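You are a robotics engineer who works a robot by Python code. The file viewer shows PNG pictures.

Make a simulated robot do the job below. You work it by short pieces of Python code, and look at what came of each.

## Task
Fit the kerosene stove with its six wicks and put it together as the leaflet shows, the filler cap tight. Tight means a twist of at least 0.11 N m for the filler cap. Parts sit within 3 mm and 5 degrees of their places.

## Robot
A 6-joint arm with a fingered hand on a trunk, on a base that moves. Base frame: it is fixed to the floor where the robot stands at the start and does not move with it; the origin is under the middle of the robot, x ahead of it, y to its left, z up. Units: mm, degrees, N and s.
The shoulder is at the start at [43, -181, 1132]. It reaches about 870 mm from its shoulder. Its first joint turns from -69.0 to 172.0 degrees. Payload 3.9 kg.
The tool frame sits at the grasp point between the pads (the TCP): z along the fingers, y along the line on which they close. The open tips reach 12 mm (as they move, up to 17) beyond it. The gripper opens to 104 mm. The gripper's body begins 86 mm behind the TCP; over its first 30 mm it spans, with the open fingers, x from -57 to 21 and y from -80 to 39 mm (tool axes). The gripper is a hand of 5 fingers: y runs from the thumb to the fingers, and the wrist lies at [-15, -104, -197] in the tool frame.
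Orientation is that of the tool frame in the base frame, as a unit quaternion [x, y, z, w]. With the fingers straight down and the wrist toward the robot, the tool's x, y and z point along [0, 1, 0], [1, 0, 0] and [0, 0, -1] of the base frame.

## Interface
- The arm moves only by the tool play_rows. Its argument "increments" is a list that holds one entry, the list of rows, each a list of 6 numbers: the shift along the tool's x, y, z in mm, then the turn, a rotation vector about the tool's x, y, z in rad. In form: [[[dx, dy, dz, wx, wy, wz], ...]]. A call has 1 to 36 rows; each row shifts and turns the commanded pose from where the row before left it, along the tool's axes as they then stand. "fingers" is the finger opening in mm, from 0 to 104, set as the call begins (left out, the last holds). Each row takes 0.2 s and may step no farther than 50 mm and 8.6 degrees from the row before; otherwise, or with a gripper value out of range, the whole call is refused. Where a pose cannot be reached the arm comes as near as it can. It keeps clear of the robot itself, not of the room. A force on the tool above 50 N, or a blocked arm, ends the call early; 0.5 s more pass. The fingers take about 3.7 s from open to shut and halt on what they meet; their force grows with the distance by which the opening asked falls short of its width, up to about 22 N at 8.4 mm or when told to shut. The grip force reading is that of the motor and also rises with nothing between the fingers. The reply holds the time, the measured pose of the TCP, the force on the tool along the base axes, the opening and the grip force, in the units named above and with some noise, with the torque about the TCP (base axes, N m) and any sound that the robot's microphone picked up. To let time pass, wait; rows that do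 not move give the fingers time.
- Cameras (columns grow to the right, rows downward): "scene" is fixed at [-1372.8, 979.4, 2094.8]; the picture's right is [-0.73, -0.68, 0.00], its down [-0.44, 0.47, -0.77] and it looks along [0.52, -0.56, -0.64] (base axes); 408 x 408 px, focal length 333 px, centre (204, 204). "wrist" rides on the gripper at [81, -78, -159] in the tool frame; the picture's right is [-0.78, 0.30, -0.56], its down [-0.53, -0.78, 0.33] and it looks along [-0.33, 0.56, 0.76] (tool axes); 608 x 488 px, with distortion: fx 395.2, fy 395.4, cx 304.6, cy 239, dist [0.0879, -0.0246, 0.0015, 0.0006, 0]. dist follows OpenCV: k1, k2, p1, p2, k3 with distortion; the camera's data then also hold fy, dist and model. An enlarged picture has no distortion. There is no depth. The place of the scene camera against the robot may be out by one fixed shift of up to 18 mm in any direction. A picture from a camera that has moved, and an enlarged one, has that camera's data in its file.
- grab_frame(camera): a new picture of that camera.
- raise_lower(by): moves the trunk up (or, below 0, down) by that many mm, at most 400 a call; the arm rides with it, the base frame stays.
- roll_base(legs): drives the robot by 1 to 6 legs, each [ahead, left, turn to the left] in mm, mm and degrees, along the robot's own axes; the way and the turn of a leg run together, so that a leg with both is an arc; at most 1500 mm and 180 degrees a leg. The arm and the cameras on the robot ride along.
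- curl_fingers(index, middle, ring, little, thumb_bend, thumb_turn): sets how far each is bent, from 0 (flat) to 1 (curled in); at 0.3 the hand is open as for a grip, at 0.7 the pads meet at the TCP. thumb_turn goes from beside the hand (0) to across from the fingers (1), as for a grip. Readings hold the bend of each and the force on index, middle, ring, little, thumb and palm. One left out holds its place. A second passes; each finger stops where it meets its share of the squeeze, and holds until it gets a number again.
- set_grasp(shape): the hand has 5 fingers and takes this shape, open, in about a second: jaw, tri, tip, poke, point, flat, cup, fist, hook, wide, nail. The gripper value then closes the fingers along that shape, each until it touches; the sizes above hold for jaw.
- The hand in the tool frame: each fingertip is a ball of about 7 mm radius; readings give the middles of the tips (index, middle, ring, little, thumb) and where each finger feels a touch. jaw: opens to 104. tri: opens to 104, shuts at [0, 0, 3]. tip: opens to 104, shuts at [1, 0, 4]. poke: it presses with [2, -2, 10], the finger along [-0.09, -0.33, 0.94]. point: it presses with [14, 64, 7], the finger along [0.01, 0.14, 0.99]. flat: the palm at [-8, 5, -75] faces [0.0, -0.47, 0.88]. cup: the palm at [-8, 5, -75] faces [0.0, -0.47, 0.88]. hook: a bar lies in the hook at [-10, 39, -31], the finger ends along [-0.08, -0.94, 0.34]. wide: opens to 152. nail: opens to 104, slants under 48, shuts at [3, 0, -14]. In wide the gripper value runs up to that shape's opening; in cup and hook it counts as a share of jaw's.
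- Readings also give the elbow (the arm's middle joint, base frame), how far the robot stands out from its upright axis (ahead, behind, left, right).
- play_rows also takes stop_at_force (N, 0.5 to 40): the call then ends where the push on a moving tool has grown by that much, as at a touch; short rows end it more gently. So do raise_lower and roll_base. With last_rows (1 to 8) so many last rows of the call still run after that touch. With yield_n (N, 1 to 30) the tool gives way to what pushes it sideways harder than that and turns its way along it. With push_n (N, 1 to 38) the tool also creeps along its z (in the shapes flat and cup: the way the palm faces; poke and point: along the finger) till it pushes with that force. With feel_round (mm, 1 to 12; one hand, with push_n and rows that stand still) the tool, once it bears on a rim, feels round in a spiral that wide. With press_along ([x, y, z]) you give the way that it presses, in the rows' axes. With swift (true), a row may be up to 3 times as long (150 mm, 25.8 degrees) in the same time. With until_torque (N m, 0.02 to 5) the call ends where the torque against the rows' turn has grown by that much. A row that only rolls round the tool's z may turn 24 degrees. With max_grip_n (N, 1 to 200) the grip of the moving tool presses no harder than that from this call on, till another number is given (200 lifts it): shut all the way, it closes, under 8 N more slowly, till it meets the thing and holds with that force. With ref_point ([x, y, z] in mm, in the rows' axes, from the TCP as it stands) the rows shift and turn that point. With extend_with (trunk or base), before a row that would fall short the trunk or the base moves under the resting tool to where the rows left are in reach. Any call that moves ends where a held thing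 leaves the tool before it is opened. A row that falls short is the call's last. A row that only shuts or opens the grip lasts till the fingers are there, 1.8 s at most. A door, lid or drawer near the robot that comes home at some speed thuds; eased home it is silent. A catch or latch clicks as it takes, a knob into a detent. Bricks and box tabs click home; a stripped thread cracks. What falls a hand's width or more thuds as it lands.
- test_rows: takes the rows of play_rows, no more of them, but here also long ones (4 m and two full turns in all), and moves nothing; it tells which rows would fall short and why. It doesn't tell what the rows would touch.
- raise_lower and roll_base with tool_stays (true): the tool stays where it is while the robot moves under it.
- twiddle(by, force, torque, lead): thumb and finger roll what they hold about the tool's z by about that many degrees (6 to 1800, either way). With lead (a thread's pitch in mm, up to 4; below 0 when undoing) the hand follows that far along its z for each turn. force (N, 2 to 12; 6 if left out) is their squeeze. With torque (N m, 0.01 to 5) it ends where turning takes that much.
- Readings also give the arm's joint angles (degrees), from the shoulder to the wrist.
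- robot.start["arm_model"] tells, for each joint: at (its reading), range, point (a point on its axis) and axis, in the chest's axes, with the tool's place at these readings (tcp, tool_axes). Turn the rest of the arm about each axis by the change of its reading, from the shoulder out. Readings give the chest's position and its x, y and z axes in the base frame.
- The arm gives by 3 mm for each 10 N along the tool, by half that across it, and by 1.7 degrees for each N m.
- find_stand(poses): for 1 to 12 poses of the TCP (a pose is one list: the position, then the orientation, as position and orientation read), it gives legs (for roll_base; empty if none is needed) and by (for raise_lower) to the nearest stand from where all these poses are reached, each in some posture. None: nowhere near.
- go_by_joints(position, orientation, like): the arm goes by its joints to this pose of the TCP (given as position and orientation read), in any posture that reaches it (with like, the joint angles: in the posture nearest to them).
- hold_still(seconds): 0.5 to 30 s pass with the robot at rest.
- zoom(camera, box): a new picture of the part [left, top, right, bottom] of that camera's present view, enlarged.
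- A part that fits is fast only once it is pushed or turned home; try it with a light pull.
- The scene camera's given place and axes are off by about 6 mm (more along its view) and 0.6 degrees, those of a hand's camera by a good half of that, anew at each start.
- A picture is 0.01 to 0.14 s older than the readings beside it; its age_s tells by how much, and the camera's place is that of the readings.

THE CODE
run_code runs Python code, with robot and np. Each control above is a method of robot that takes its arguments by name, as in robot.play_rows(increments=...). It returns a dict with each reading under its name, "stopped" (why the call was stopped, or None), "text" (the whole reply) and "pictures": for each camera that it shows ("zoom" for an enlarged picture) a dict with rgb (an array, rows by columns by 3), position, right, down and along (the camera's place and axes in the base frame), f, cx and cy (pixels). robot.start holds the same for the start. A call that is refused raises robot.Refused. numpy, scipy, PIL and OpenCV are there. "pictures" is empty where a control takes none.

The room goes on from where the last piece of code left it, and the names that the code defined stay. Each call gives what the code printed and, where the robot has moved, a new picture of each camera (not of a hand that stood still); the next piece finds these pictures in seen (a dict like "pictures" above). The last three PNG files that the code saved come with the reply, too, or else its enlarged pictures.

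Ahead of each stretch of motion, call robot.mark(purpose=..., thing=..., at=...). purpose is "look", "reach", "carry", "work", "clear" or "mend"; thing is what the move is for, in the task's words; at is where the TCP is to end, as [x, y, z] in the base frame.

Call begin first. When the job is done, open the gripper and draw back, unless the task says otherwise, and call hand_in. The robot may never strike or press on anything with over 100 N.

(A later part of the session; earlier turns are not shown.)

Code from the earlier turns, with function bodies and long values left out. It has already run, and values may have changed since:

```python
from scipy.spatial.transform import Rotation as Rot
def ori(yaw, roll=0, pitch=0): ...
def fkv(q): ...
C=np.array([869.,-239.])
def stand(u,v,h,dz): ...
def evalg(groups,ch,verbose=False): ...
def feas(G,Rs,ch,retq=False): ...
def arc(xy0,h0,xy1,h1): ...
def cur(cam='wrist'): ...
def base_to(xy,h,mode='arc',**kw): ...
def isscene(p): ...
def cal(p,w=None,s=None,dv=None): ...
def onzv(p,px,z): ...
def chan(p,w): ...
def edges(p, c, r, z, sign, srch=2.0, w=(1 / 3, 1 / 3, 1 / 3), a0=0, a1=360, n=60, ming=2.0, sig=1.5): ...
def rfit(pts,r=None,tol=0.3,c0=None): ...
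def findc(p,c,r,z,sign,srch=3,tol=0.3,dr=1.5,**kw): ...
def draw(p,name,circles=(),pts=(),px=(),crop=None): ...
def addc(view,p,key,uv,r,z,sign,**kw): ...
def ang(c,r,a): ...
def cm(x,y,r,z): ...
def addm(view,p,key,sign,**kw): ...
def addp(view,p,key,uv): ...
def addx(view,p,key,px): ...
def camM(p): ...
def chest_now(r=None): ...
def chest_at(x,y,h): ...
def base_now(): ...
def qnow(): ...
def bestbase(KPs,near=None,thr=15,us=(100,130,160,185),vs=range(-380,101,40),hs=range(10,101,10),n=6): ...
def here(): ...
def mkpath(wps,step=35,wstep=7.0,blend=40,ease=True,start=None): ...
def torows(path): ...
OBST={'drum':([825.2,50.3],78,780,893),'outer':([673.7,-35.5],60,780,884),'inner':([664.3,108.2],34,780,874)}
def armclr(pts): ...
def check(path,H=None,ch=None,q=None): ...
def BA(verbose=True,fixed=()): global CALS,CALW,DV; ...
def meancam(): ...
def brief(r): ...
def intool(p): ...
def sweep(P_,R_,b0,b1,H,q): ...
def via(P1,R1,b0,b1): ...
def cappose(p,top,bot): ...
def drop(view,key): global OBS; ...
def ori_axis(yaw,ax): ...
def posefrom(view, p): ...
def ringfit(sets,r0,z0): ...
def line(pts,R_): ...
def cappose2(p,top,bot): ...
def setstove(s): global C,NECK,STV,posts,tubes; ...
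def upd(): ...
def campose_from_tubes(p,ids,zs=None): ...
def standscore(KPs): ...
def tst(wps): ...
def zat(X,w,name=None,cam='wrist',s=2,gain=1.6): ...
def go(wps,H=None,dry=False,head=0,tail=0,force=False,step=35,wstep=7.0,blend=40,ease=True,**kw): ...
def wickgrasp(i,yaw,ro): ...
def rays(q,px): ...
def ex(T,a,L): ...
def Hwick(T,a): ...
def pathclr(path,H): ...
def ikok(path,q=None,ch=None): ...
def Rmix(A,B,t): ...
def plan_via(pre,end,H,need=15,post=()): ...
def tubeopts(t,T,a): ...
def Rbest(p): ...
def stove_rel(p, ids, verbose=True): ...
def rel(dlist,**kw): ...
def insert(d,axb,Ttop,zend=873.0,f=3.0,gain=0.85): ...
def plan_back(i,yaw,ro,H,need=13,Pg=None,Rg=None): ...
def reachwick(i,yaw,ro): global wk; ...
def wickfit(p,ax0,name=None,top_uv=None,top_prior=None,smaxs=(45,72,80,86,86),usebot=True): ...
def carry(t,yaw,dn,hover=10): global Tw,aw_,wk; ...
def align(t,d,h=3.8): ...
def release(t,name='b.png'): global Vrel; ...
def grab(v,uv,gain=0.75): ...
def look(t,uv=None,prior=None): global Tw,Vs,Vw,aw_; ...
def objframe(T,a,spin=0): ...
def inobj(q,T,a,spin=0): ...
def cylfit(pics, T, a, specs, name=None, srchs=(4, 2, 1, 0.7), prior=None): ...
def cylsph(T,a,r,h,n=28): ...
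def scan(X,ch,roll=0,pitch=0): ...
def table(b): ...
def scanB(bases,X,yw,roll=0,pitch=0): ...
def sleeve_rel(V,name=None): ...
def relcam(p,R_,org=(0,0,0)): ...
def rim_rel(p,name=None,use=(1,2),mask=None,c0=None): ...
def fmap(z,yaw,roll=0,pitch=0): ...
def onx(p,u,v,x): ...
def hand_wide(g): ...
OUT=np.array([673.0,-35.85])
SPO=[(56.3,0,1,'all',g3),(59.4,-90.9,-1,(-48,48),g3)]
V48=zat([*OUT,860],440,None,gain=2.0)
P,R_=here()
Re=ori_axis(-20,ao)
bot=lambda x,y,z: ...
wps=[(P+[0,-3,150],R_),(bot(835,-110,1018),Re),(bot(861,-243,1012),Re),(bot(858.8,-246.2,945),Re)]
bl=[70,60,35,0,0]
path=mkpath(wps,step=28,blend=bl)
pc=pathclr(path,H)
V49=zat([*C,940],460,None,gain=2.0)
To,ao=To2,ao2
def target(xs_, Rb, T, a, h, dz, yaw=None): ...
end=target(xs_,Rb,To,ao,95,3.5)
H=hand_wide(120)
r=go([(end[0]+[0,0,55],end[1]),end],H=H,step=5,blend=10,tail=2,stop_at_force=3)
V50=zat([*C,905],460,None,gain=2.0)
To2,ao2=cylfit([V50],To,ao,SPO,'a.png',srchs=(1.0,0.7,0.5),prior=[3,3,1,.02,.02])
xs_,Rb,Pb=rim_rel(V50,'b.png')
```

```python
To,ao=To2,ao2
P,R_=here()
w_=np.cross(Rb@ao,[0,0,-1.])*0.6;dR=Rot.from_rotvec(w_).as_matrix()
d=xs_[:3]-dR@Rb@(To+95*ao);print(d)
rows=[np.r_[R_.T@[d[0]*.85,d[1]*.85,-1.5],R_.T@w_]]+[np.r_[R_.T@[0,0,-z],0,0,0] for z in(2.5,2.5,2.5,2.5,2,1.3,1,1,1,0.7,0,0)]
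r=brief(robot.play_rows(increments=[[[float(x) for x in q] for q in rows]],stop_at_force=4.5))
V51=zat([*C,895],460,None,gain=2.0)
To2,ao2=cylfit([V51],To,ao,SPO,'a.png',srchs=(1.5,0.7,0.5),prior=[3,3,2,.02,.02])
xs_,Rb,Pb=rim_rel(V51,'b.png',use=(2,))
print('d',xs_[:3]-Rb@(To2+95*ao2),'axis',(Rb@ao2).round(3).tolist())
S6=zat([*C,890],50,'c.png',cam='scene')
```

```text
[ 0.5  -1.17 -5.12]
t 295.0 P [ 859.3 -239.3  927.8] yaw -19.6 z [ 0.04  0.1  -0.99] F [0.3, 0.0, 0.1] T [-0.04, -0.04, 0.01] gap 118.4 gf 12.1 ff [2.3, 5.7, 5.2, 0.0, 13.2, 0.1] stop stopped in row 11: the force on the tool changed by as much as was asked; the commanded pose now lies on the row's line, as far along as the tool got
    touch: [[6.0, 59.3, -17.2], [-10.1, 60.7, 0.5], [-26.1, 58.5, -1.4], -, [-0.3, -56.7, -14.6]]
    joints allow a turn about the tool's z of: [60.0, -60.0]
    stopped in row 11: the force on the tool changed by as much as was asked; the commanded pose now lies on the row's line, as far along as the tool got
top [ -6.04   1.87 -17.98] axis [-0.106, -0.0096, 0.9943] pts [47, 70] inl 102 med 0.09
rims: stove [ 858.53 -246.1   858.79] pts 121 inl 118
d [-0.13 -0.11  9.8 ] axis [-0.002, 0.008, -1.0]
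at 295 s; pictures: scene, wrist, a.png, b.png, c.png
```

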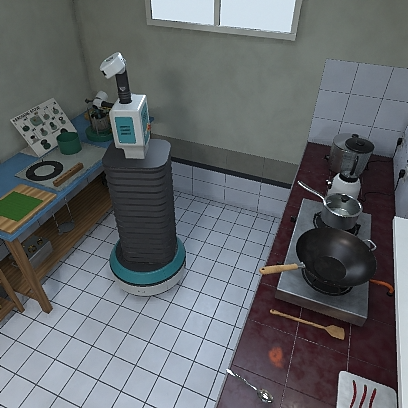

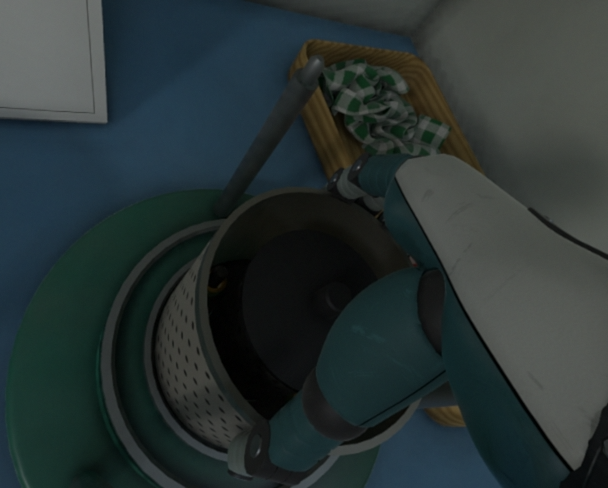

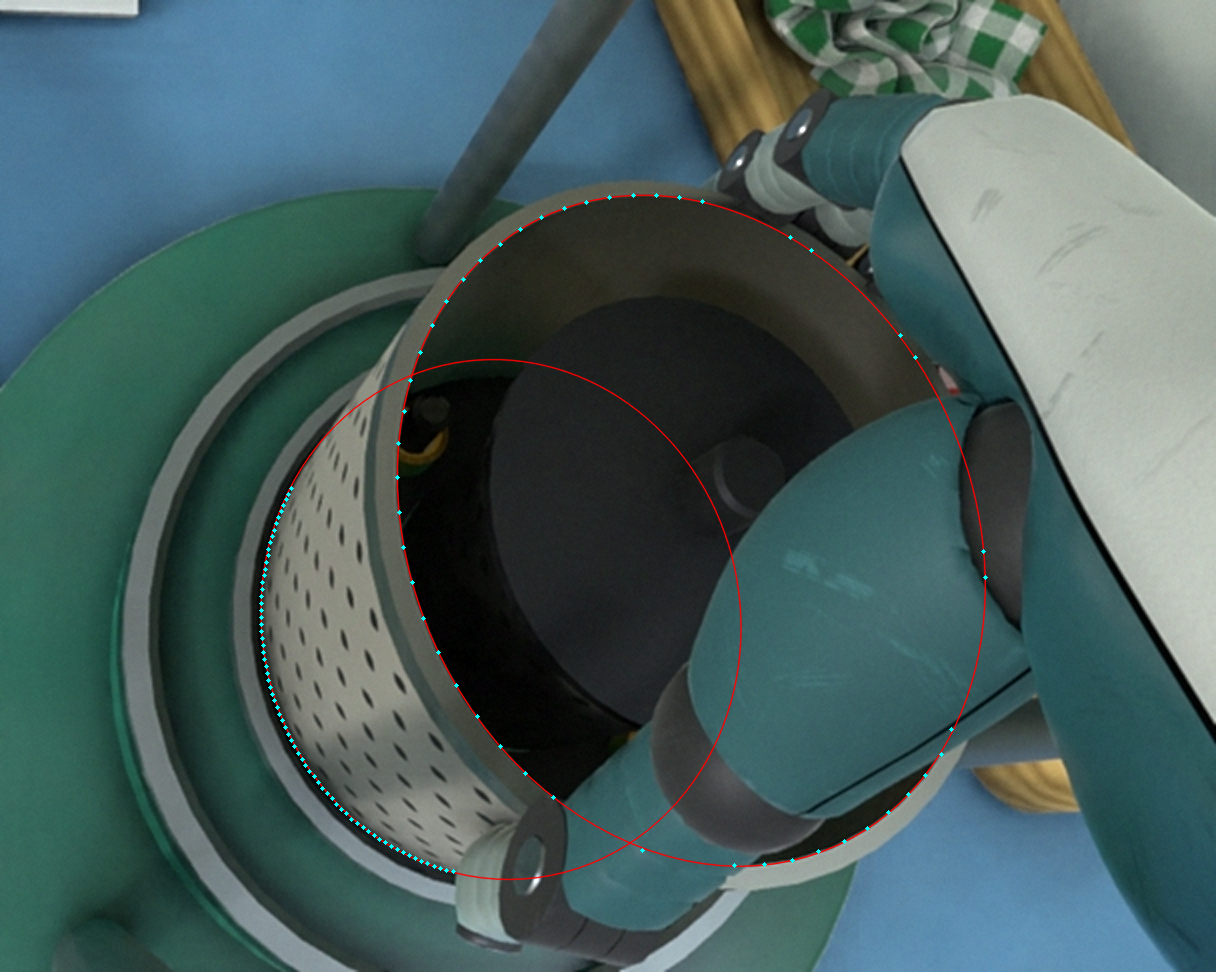

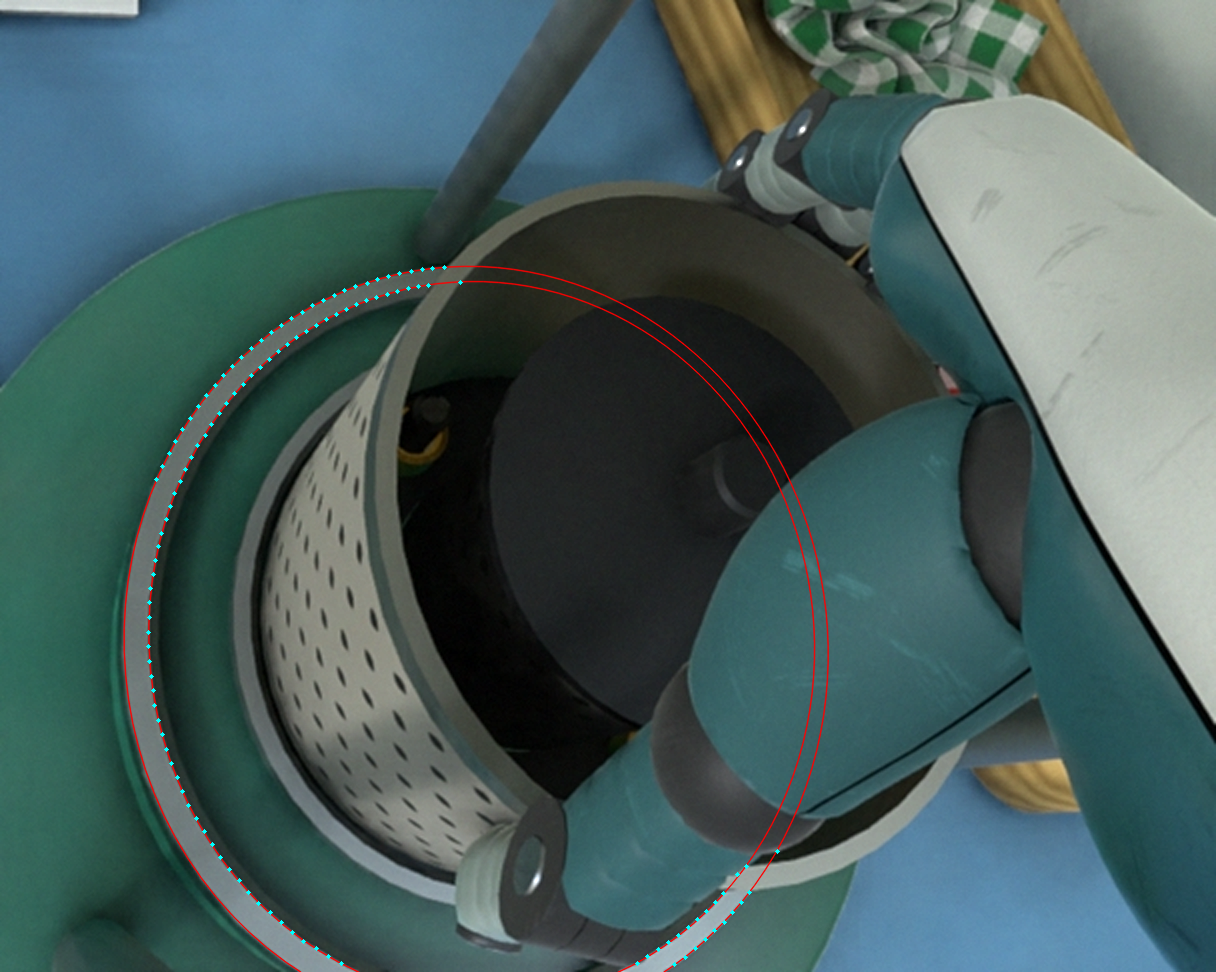

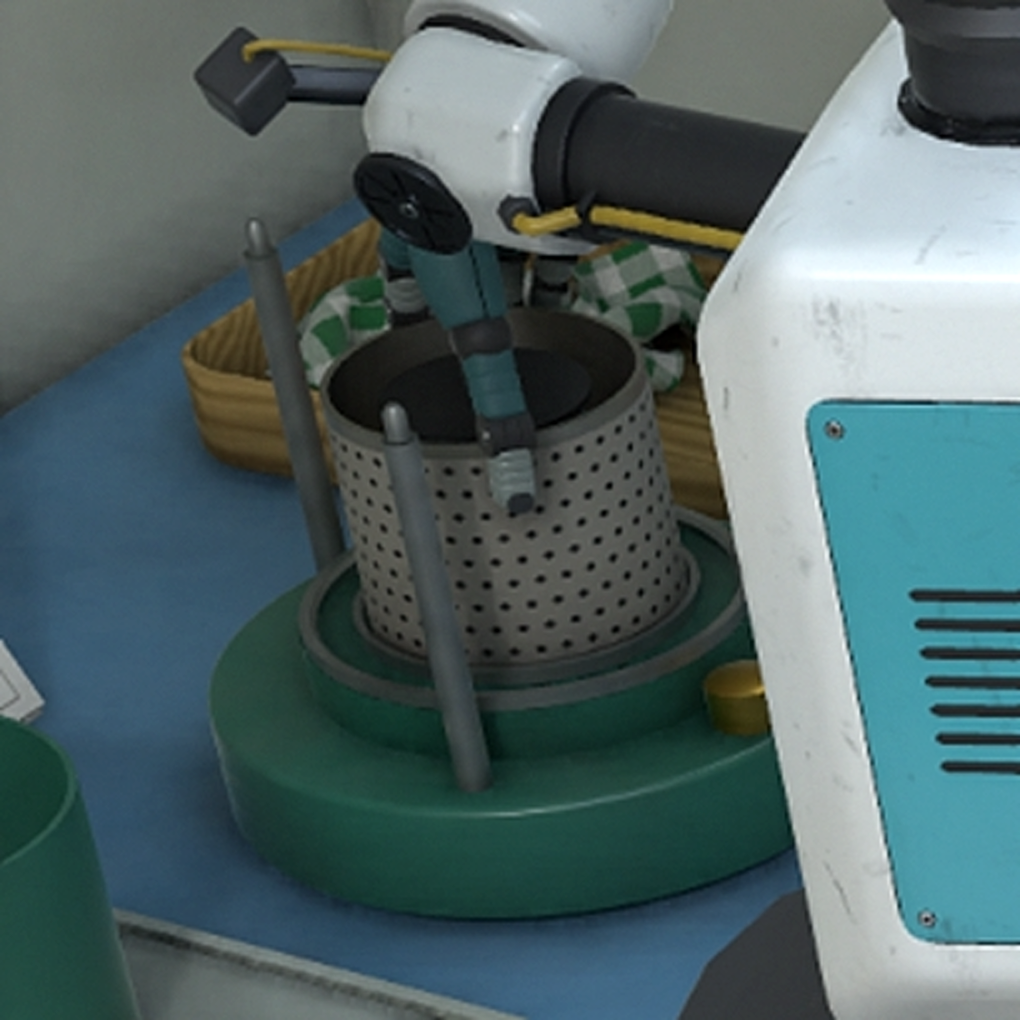

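```python
DR=np.array([824.9,50.66]);ch=chest_now()
for roll in(0,5):
    print(roll,[scan(X,ch,roll)[:6].tolist() for X in([825,55,888],[840,20,1050],[850,-60,1110],[860,-150,1115],[861,-240,1110],[861,-240,950])])
P,R_=here();Rd=ori(-18,0);Td=np.array([-8,3.5,-4.5])
endd=(np.r_[DR,892.3]-Rd@Td,Rd)
OBST['outer']=(C.copy(),59.4,780,944.3)
wps=[(P+[3,0,100],R_),(np.array([848,-60,1020.]),Rd),(endd[0]+[0,0,26],Rd)];bl=[40,70,0,0]
H=hand_wide(138);path=go(wps,H=H,dry=True,blend=bl);print(pathclr(path,H).round(),ikok(path))
S7=zat([*DR,860],50,None,cam='scene');draw(cal(S7),'a.png',circles=[(DR,77.8,892.3)]);
```

```text
0 [[20, 25, 29, 31, 33, 33], [20, 22, 23, 25, 27, 28], [15, 16, 18, 20, 22, 24], [16, 18, 20, 23, 21, 19], [20, 18, 16, 14, 12, 11], [21, 22, 21, 20, 18, 17]]
5 [[13, 20, 25, 29, 31, 33], [20, 21, 23, 25, 26, 28], [15, 16, 17, 19, 21, 22], [16, 18, 20, 22, 23, 21], [20, 20, 18, 16, 14, 12], [20, 21, 22, 21, 20, 18]]
rows 15 margin 29 sing 51 err 0.3 arm (105, 'p0') hand (5.9, 'outer') q [ 41.  15.  58. -17. -75.  51.]
[  1.   6.  19.  33.  42.  41.  46.  61.  82.  99. 106.  87.  66.  41.  26.  19.] 12.745534782604452
at 295 s; pictures: scene, wrist, a.png
```

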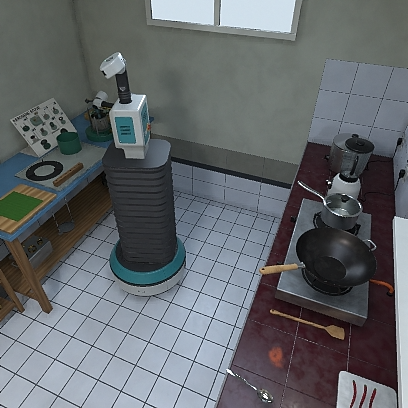

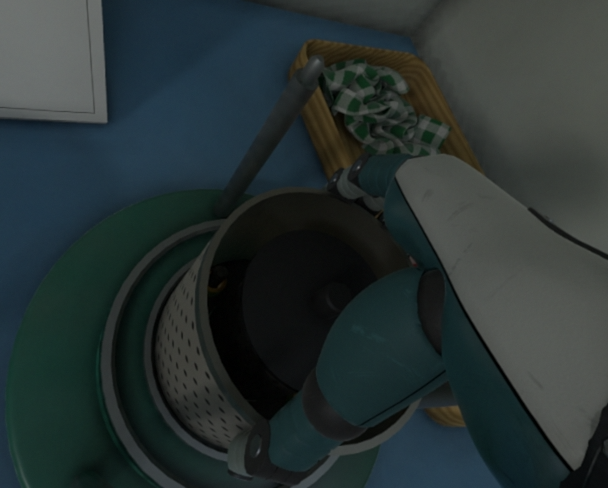

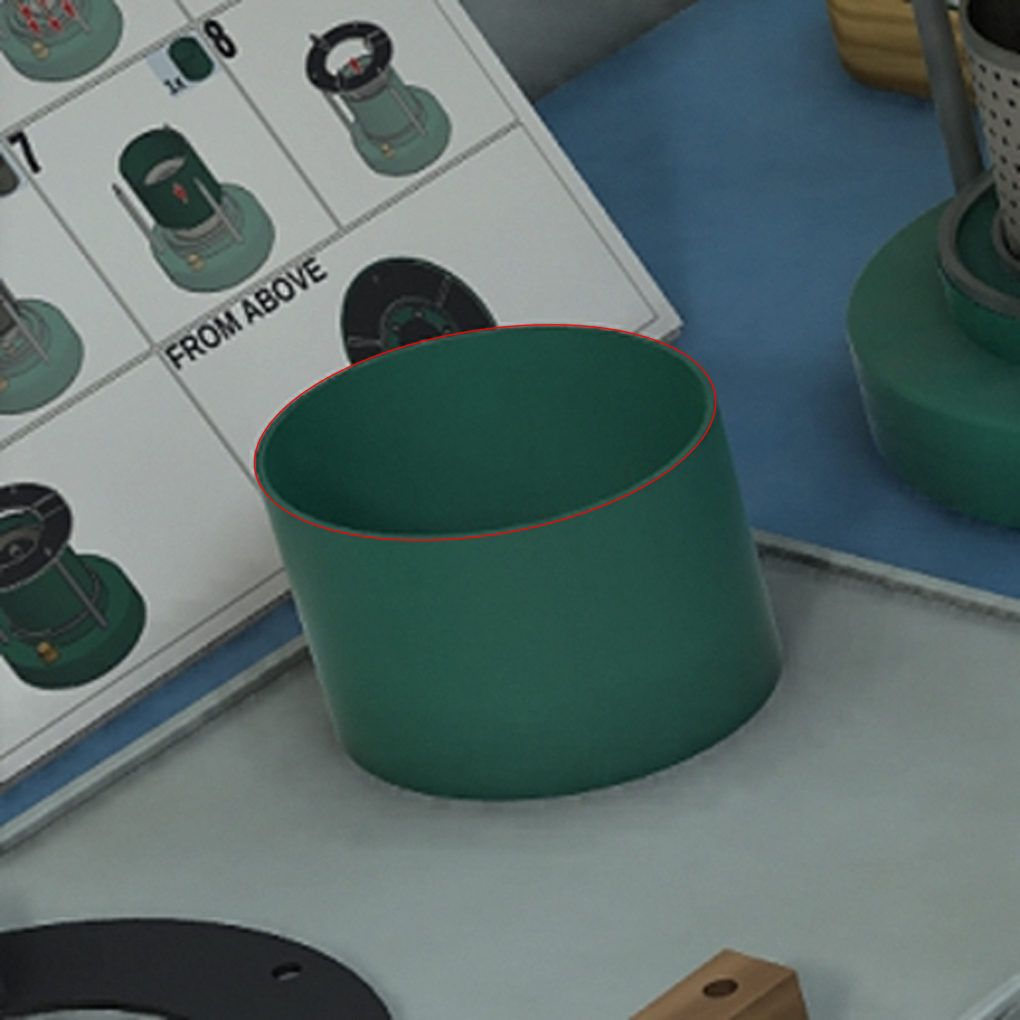

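```python
robot.mark(purpose='clear',thing='outer sleeve',at=[float(x) for x in P])
r=brief(robot.play_rows(increments=[[[0.]*6]*2],fingers=134));print(r['bend'],r['fingertips'])
assert max(r['finger forces'])<1
robot.mark(purpose='reach',thing='drum',at=[float(x) for x in endd[0]])
wps=[(P+[3,0,100],R_),(np.array([848,-60,1025.]),Rd),(endd[0]+[0,0,55],Rd)]
r=go(wps,H=H,blend=bl,tail=1)
assert r['stopped'] is None
V52=zat([*DR,880],480,None,gain=2.0);P,R_=here();Rb=Rbest(V52)
gch=(0,1,0)
SPD=[(74.8,0,0,'all',gch)]
Tdr,adr=cylfit([V52],Rb.T@(np.r_[DR,892.3]-P),Rb.T@[0,0,-1.],[(77.8,0,0,'far',(1,0,0))],None,srchs=(2.5,1,0.7),prior=[3,3,.3,.001,.001])
Tdr,adr=cylfit([V52],Tdr,adr,SPD+[(77.8,0,0,'far',(1,0,0))],'a.png',srchs=(1,0.7),prior=[3,3,1,.002,.002])
print(P+Rb@Tdr)
S8=zat([*C,890],50,'c.png',cam='scene')
```

```text
t 296.2 P [ 859.  -239.1  927.7] yaw -19.6 z [ 0.04  0.1  -0.99] F [-0.6, -0.7, -0.4] T [-0.04, -0.02, -0.02] gap 134.1 gf 0.1 ff [0.0, 0.0, 0.0, 0.1, 0.0, 0.0] stop None
    mean force: [0.2, -0.08, -0.04]
    joints allow a turn about the tool's z of: [60.0, -60.0]
[0.22, 0.21, 0.2, 0.12, 0.0, 1.0] [[5.5, 72.8, -6.6], [-10.8, 74.6, -6.6], [-27.3, 75.5, -8.8], [-42.6, 70.0, -28.9], [0.2, -74.6, -6.5]]
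rows 14 margin 28 sing 51 err 0.3 arm (105, 'p0') hand (5.8, 'outer') q [ 43.  15.  61. -16. -79.  49.]
t 300.3 P [825.1  61.2 943.1] yaw -18.3 z [ 0.  0. -1.] F [0.5, 0.4, 0.1] T [0.01, 0.02, -0.01] gap 134.0 gf 0.2 ff [0.1, 0.0, 0.0, 0.1, 0.0, 0.0] stop None
    joints allow a turn about the tool's z of: [40.0, -100.0]
top [-10.85   1.9   50.67] axis [-0.0036, -0.0013, 1.0] pts [43] inl 35 med 0.04
top [-10.65   1.5   50.22] axis [-0.0049, -0.0013, 1.0] pts [52, 42] inl 81 med 0.07
[823.3   50.75 892.85]
at 300 s; pictures: scene, wrist, a.png, c.png
```

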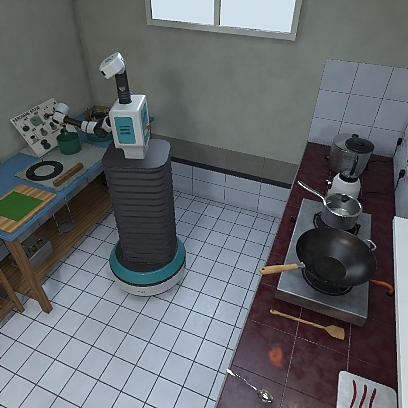

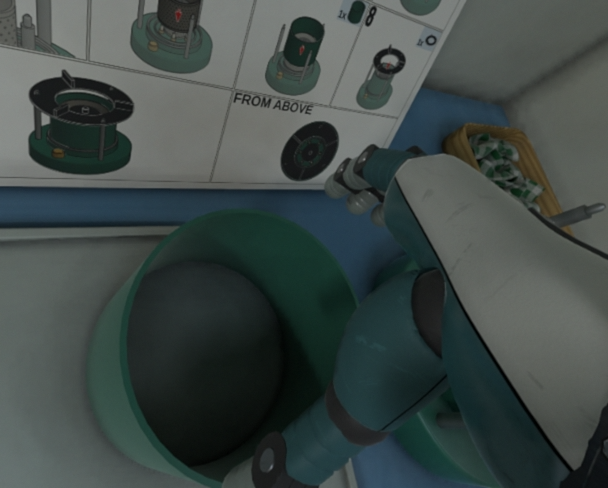

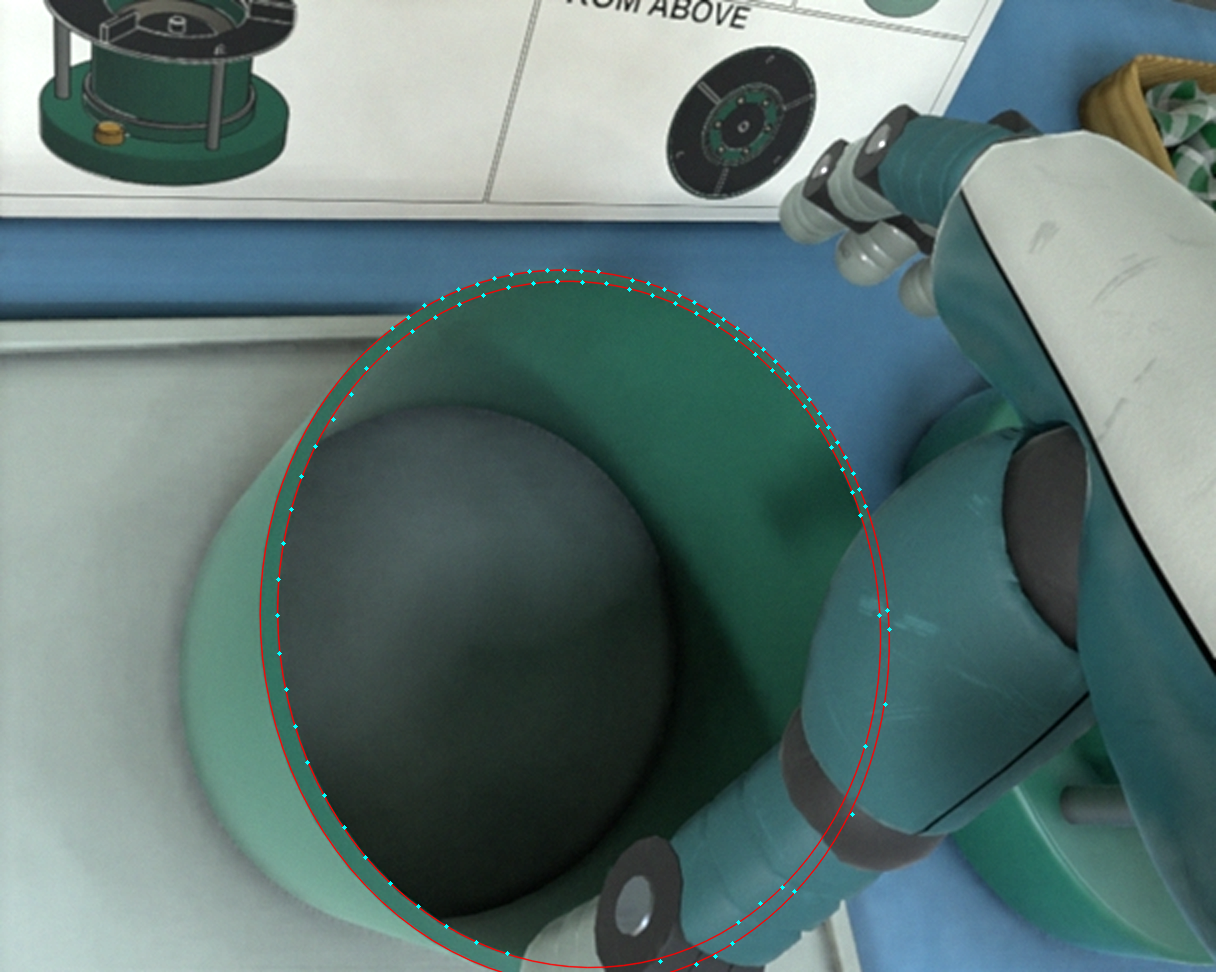

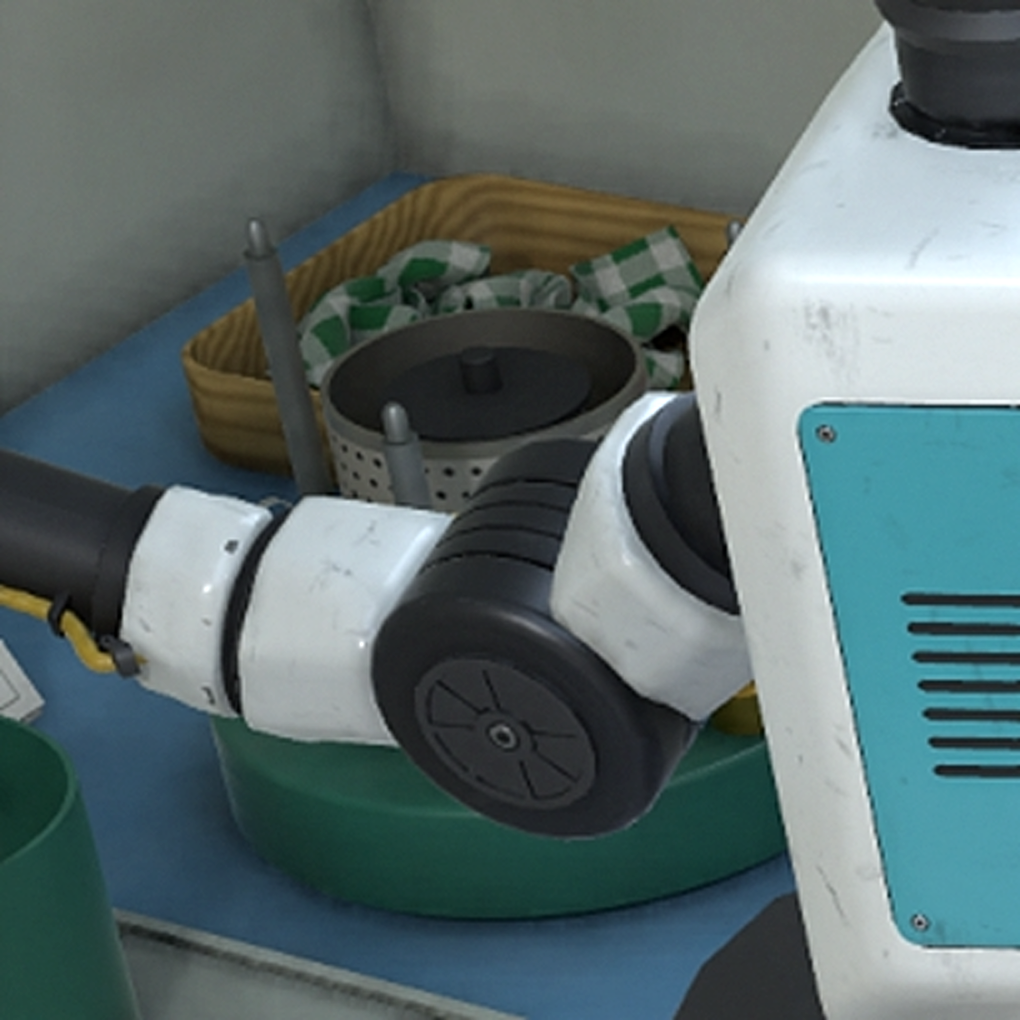

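```python
d=Rb@(Tdr-Td);print(d)
n=11
r=rel([[d[0]/5,d[1]/5,d[2]/n]]*5+[[0,0,d[2]/n]]*(n-5)+[[0,0,0]],fingers=96,stop_at_force=3,max_grip_n=200)
print(r['bend'],r['fingertips'])
V53=zat([*DR,880],560,None,gain=2.0);P,R_=here();Rb=Rbest(V53)
DR=np.array([823.8,50.7])
Tdr,adr=cylfit([V53],Rb.T@(np.r_[DR,892.5]-P),Rb.T@[0,0,-1.],[(77.8,0,0,'far',(1,0,0))],None,srchs=(2.5,1,0.7),prior=[3,3,.3,.001,.001])
Tdr,adr=cylfit([V53],Tdr,adr,SPD+[(77.8,0,0,'far',(1,0,0))],'a.png',srchs=(1,0.7),prior=[3,3,1,.002,.002])
print(P+Rb@Tdr)
S8=zat([*DR,890],45,'c.png',cam='scene')
```

```text
[ -2.6   -1.74 -54.73]
t 303.0 P [823.4  58.  887.8] yaw -18.3 z [ 0.  0. -1.] F [-0.3, 0.2, 0.0] T [0.0, -0.02, -0.03] gap 95.1 gf 0.0 ff [0.0, 0.0, 0.1, 0.1, 0.0, 0.0] stop None
    joints allow a turn about the tool's z of: [30.0, -90.0]
[0.33, 0.33, 0.33, 0.34, 0.33, 0.99] [[6.3, 54.7, 4.0], [-11.1, 55.2, 3.8], [-27.7, 56.2, -0.3], [-42.1, 53.8, -19.0], [-0.4, -56.3, 3.6]]
top [-5.33  3.36 -4.27] axis [-0.0042, -0.0033, 1.0] pts [39] inl 19 med 0.26
top [-4.38  2.56 -4.76] axis [-0.0081, -0.0021, 1.0] pts [33, 40] inl 40 med 0.20
[824.44  53.02 892.55]
at 303 s; pictures: scene, wrist, a.png, c.png
```

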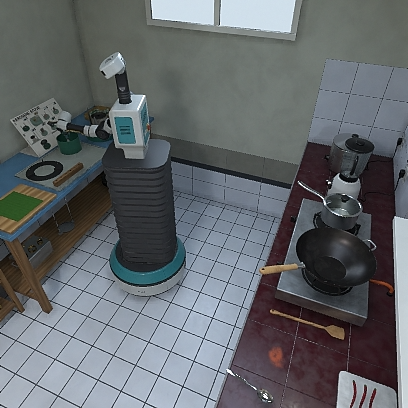

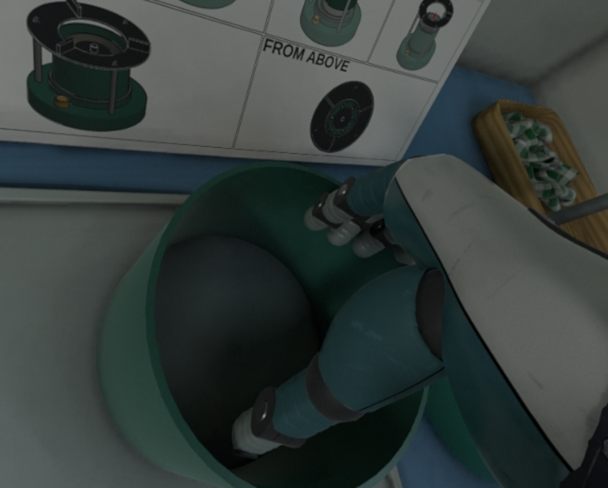

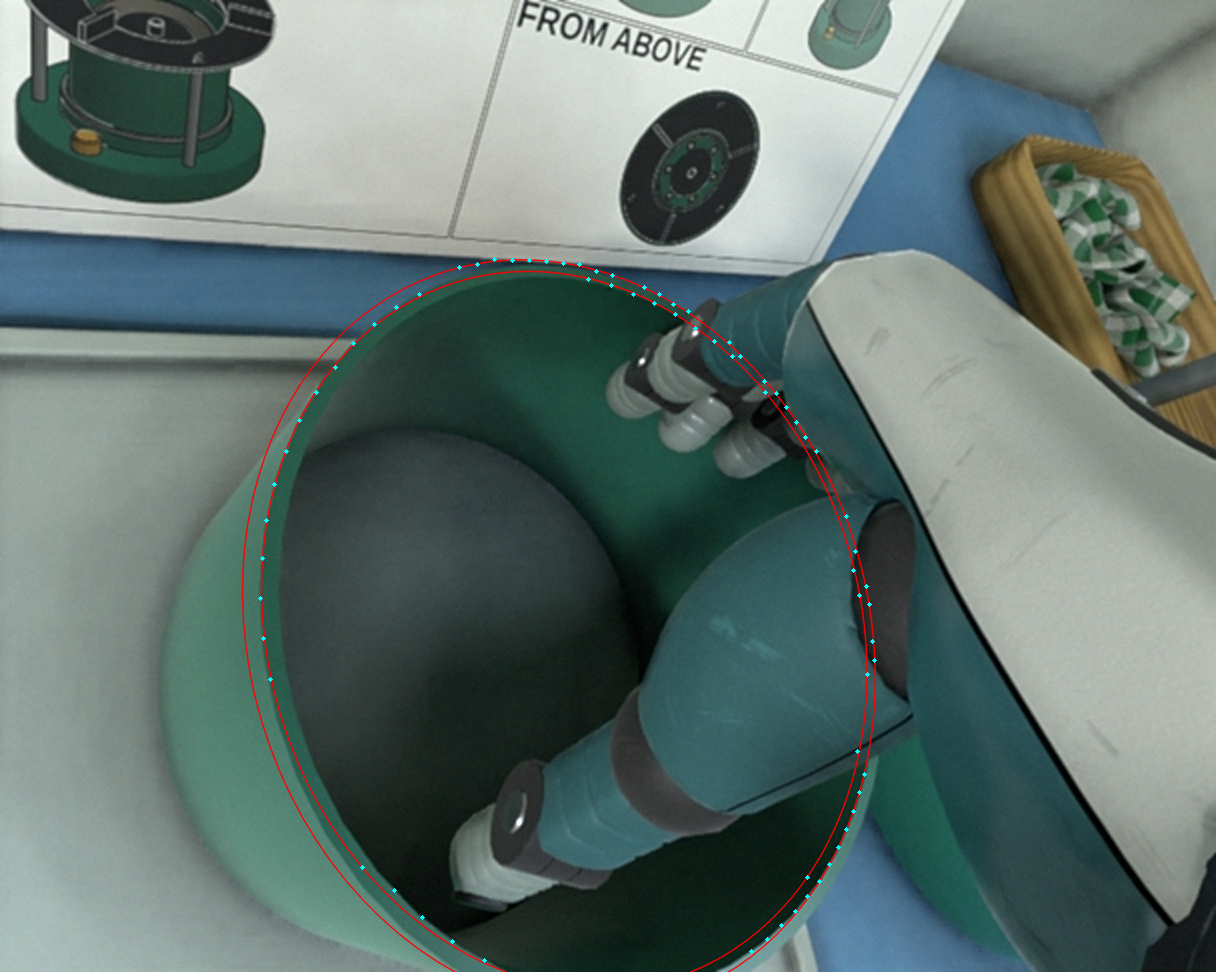

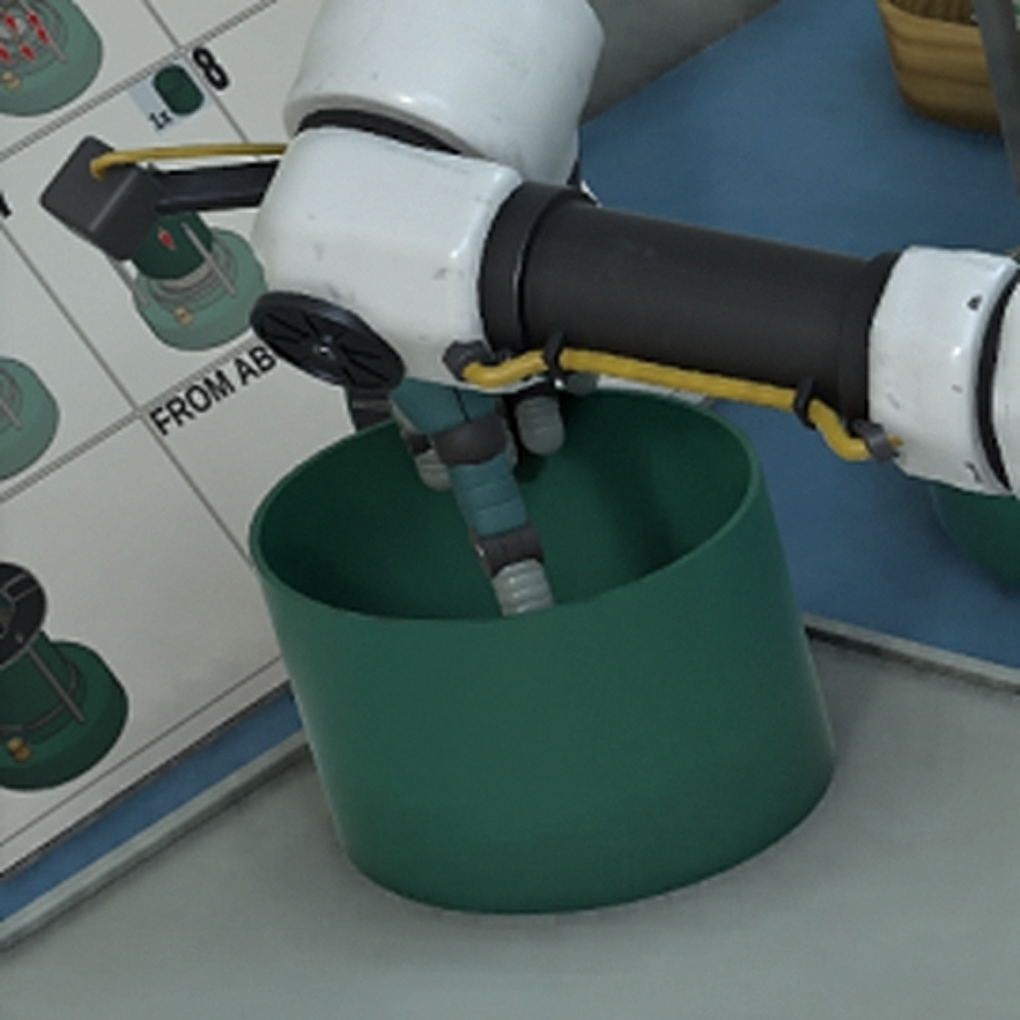

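```python
gr=(-1,1,0);gb=(0,1,-1)
SPD=[(74.8,0,1,(-80,80),gr),(74.8,0,1,(80,280),gch),(77.8,0,-1,(185,250),gb),(77.8,-104.8,-1,(-42,42),gr)]
Tdr,adr=cylfit([V53],Rb.T@(np.r_[DR,892.5]-P),Rb.T@[0,0,-1.],SPD,'a.png',srchs=(1.8,1,0.7,0.5),prior=[3,3,1,.004,.004])
print(P+Rb@Tdr)
assert abs(Tdr[0]+8)<3 and abs(Tdr[1]-3)<2.5
r=brief(robot.play_rows(increments=[[[0.]*6]*3],fingers=114));print(r['bend'],r['fingertips'])
V54=zat([*DR,880],560,None,gain=2.0)
Tdr,adr=cylfit([V54],Tdr,adr,SPD,'b.png',srchs=(2.2,1,0.7,0.5),prior=[3,3,1,.004,.004])
```

```text
top [-7.34  2.65 -5.41] axis [-0.0043, -0.004, 1.0] pts [53, 43, 20, 70] inl 185 med 0.01
[823.6   50.18 893.18]
t 304.9 P [823.3  58.1 887.9] yaw -18.3 z [ 0.  0. -1.] F [0.3, -0.8, -0.5] T [-0.01, -0.01, -0.06] gap 115.5 gf 0.0 ff [0.1, 0.0, 0.0, 0.0, 0.1, 0.1] stop None
    mean force: [0.29, -0.29, 0.02]
    joints allow a turn about the tool's z of: [30.0, -90.0]
[0.28, 0.27, 0.27, 0.24, 0.14, 0.98] [[6.2, 64.3, 0.4], [-11.2, 64.5, 0.9], [-26.6, 65.1, -2.7], [-43.5, 61.8, -21.8], [-0.4, -64.0, -1.4]]
top [-7.27  2.59 -5.34] axis [-0.0049, -0.0037, 1.0] pts [54, 42, 21, 70] inl 185 med 0.04
at 305 s; pictures: scene, wrist, a.png, b.png
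```

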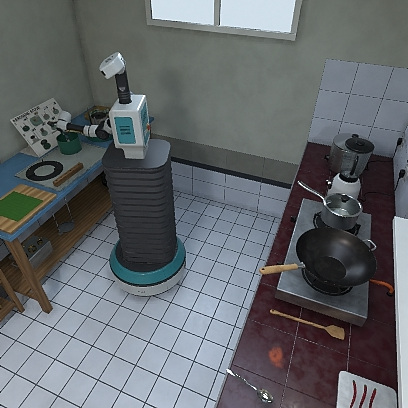

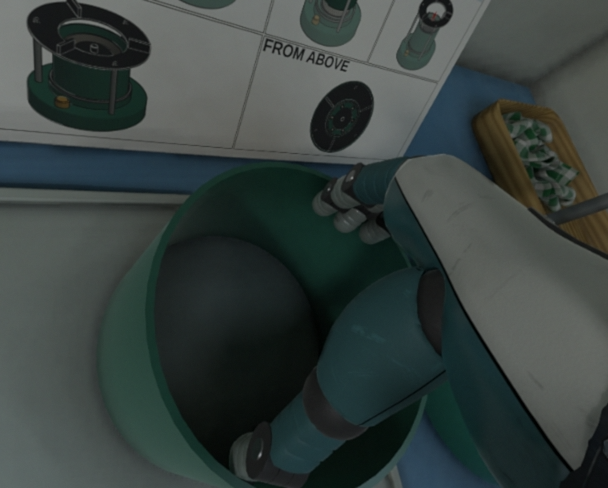

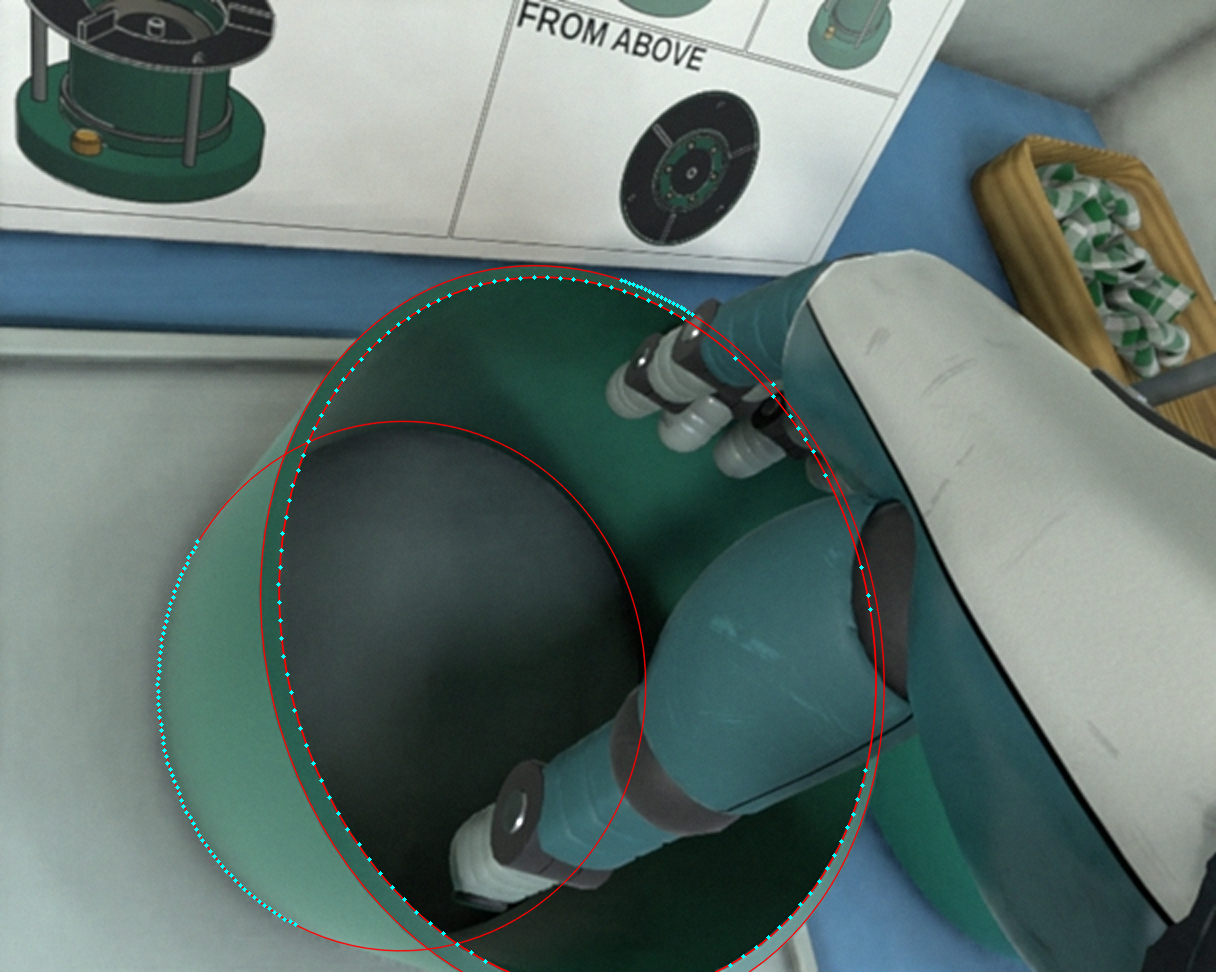

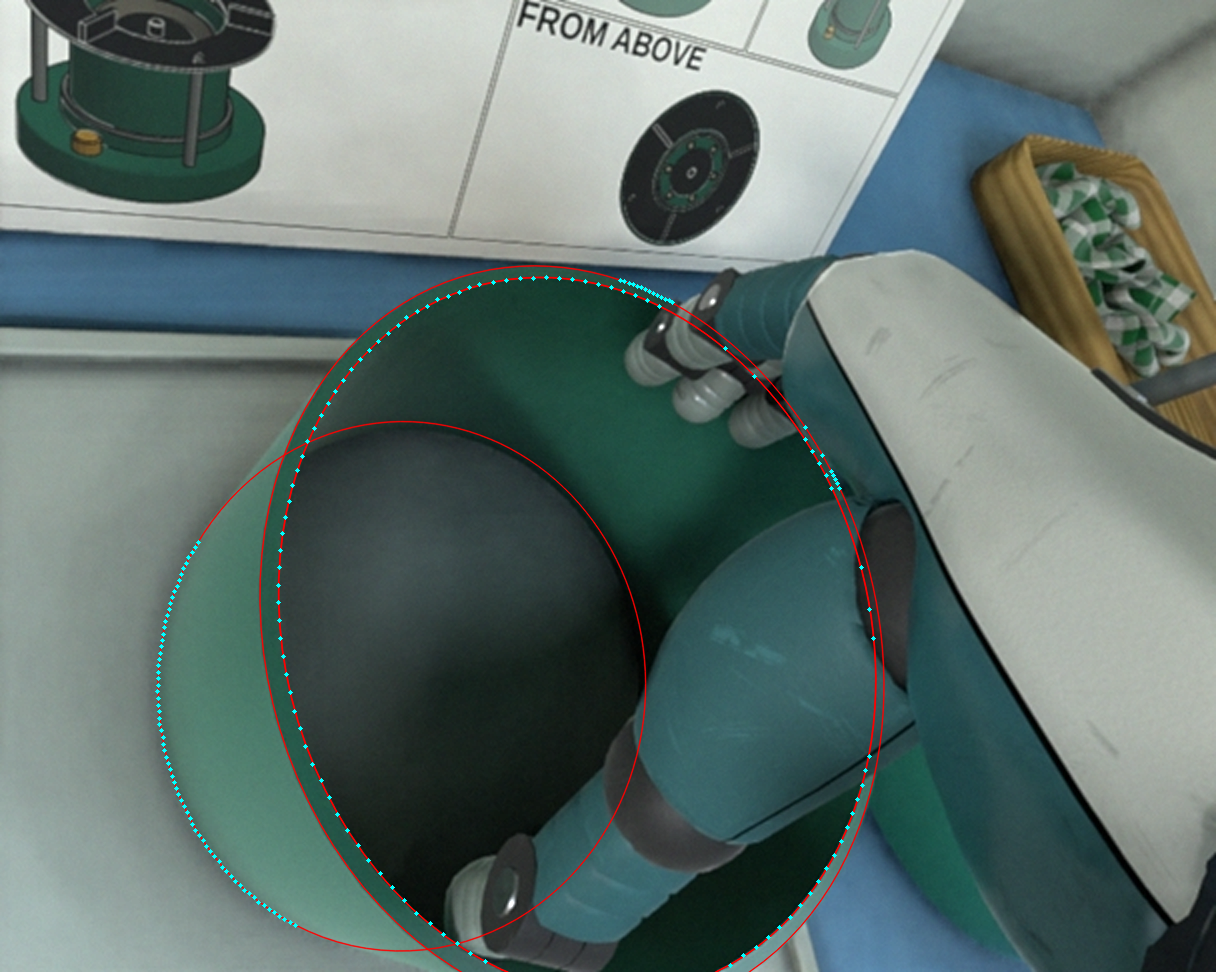

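```python
r=rel([[0,0,-2.2],[0,0,0],[0,0,0],[0,0,0]],fingers=127);print(r['bend'],r['fingertips'])
V54=zat([*DR,880],560,None,gain=2.0)
Tdr,adr=cylfit([V54],Tdr+[0,0,-2.2],adr,SPD,'b.png',srchs=(2.2,1,0.7,0.5),prior=[3,3,2,.01,.01])
```

```text
t 306.3 P [823.4  57.7 885.4] yaw -18.2 z [ 0.01  0.   -1.  ] F [-0.7, 0.4, 1.2] T [0.02, 0.05, 0.03] gap 127.5 gf 14.6 ff [0.0, 0.1, 2.5, 0.0, 2.1, 0.0] stop None
    mean force: [-0.48, 0.1, 0.85]
    touch: [-, -, [-30.6, 73.2, -7.2], -, [2.7, -71.9, 2.4]]
    joints allow a turn about the tool's z of: [40.0, -90.0]
[0.25, 0.25, 0.25, 0.16, 0.05, 1.0] [[6.3, 67.5, -3.0], [-11.5, 69.3, -3.7], [-27.3, 66.7, -5.0], [-43.1, 68.3, -26.8], [-0.9, -63.6, -2.4]]
top [-7.62  2.83 -7.37] axis [-0.0045, -0.0091, 0.9999] pts [53, 41, 13, 70] inl 168 med 0.03
at 306 s; pictures: scene, wrist, b.png
```

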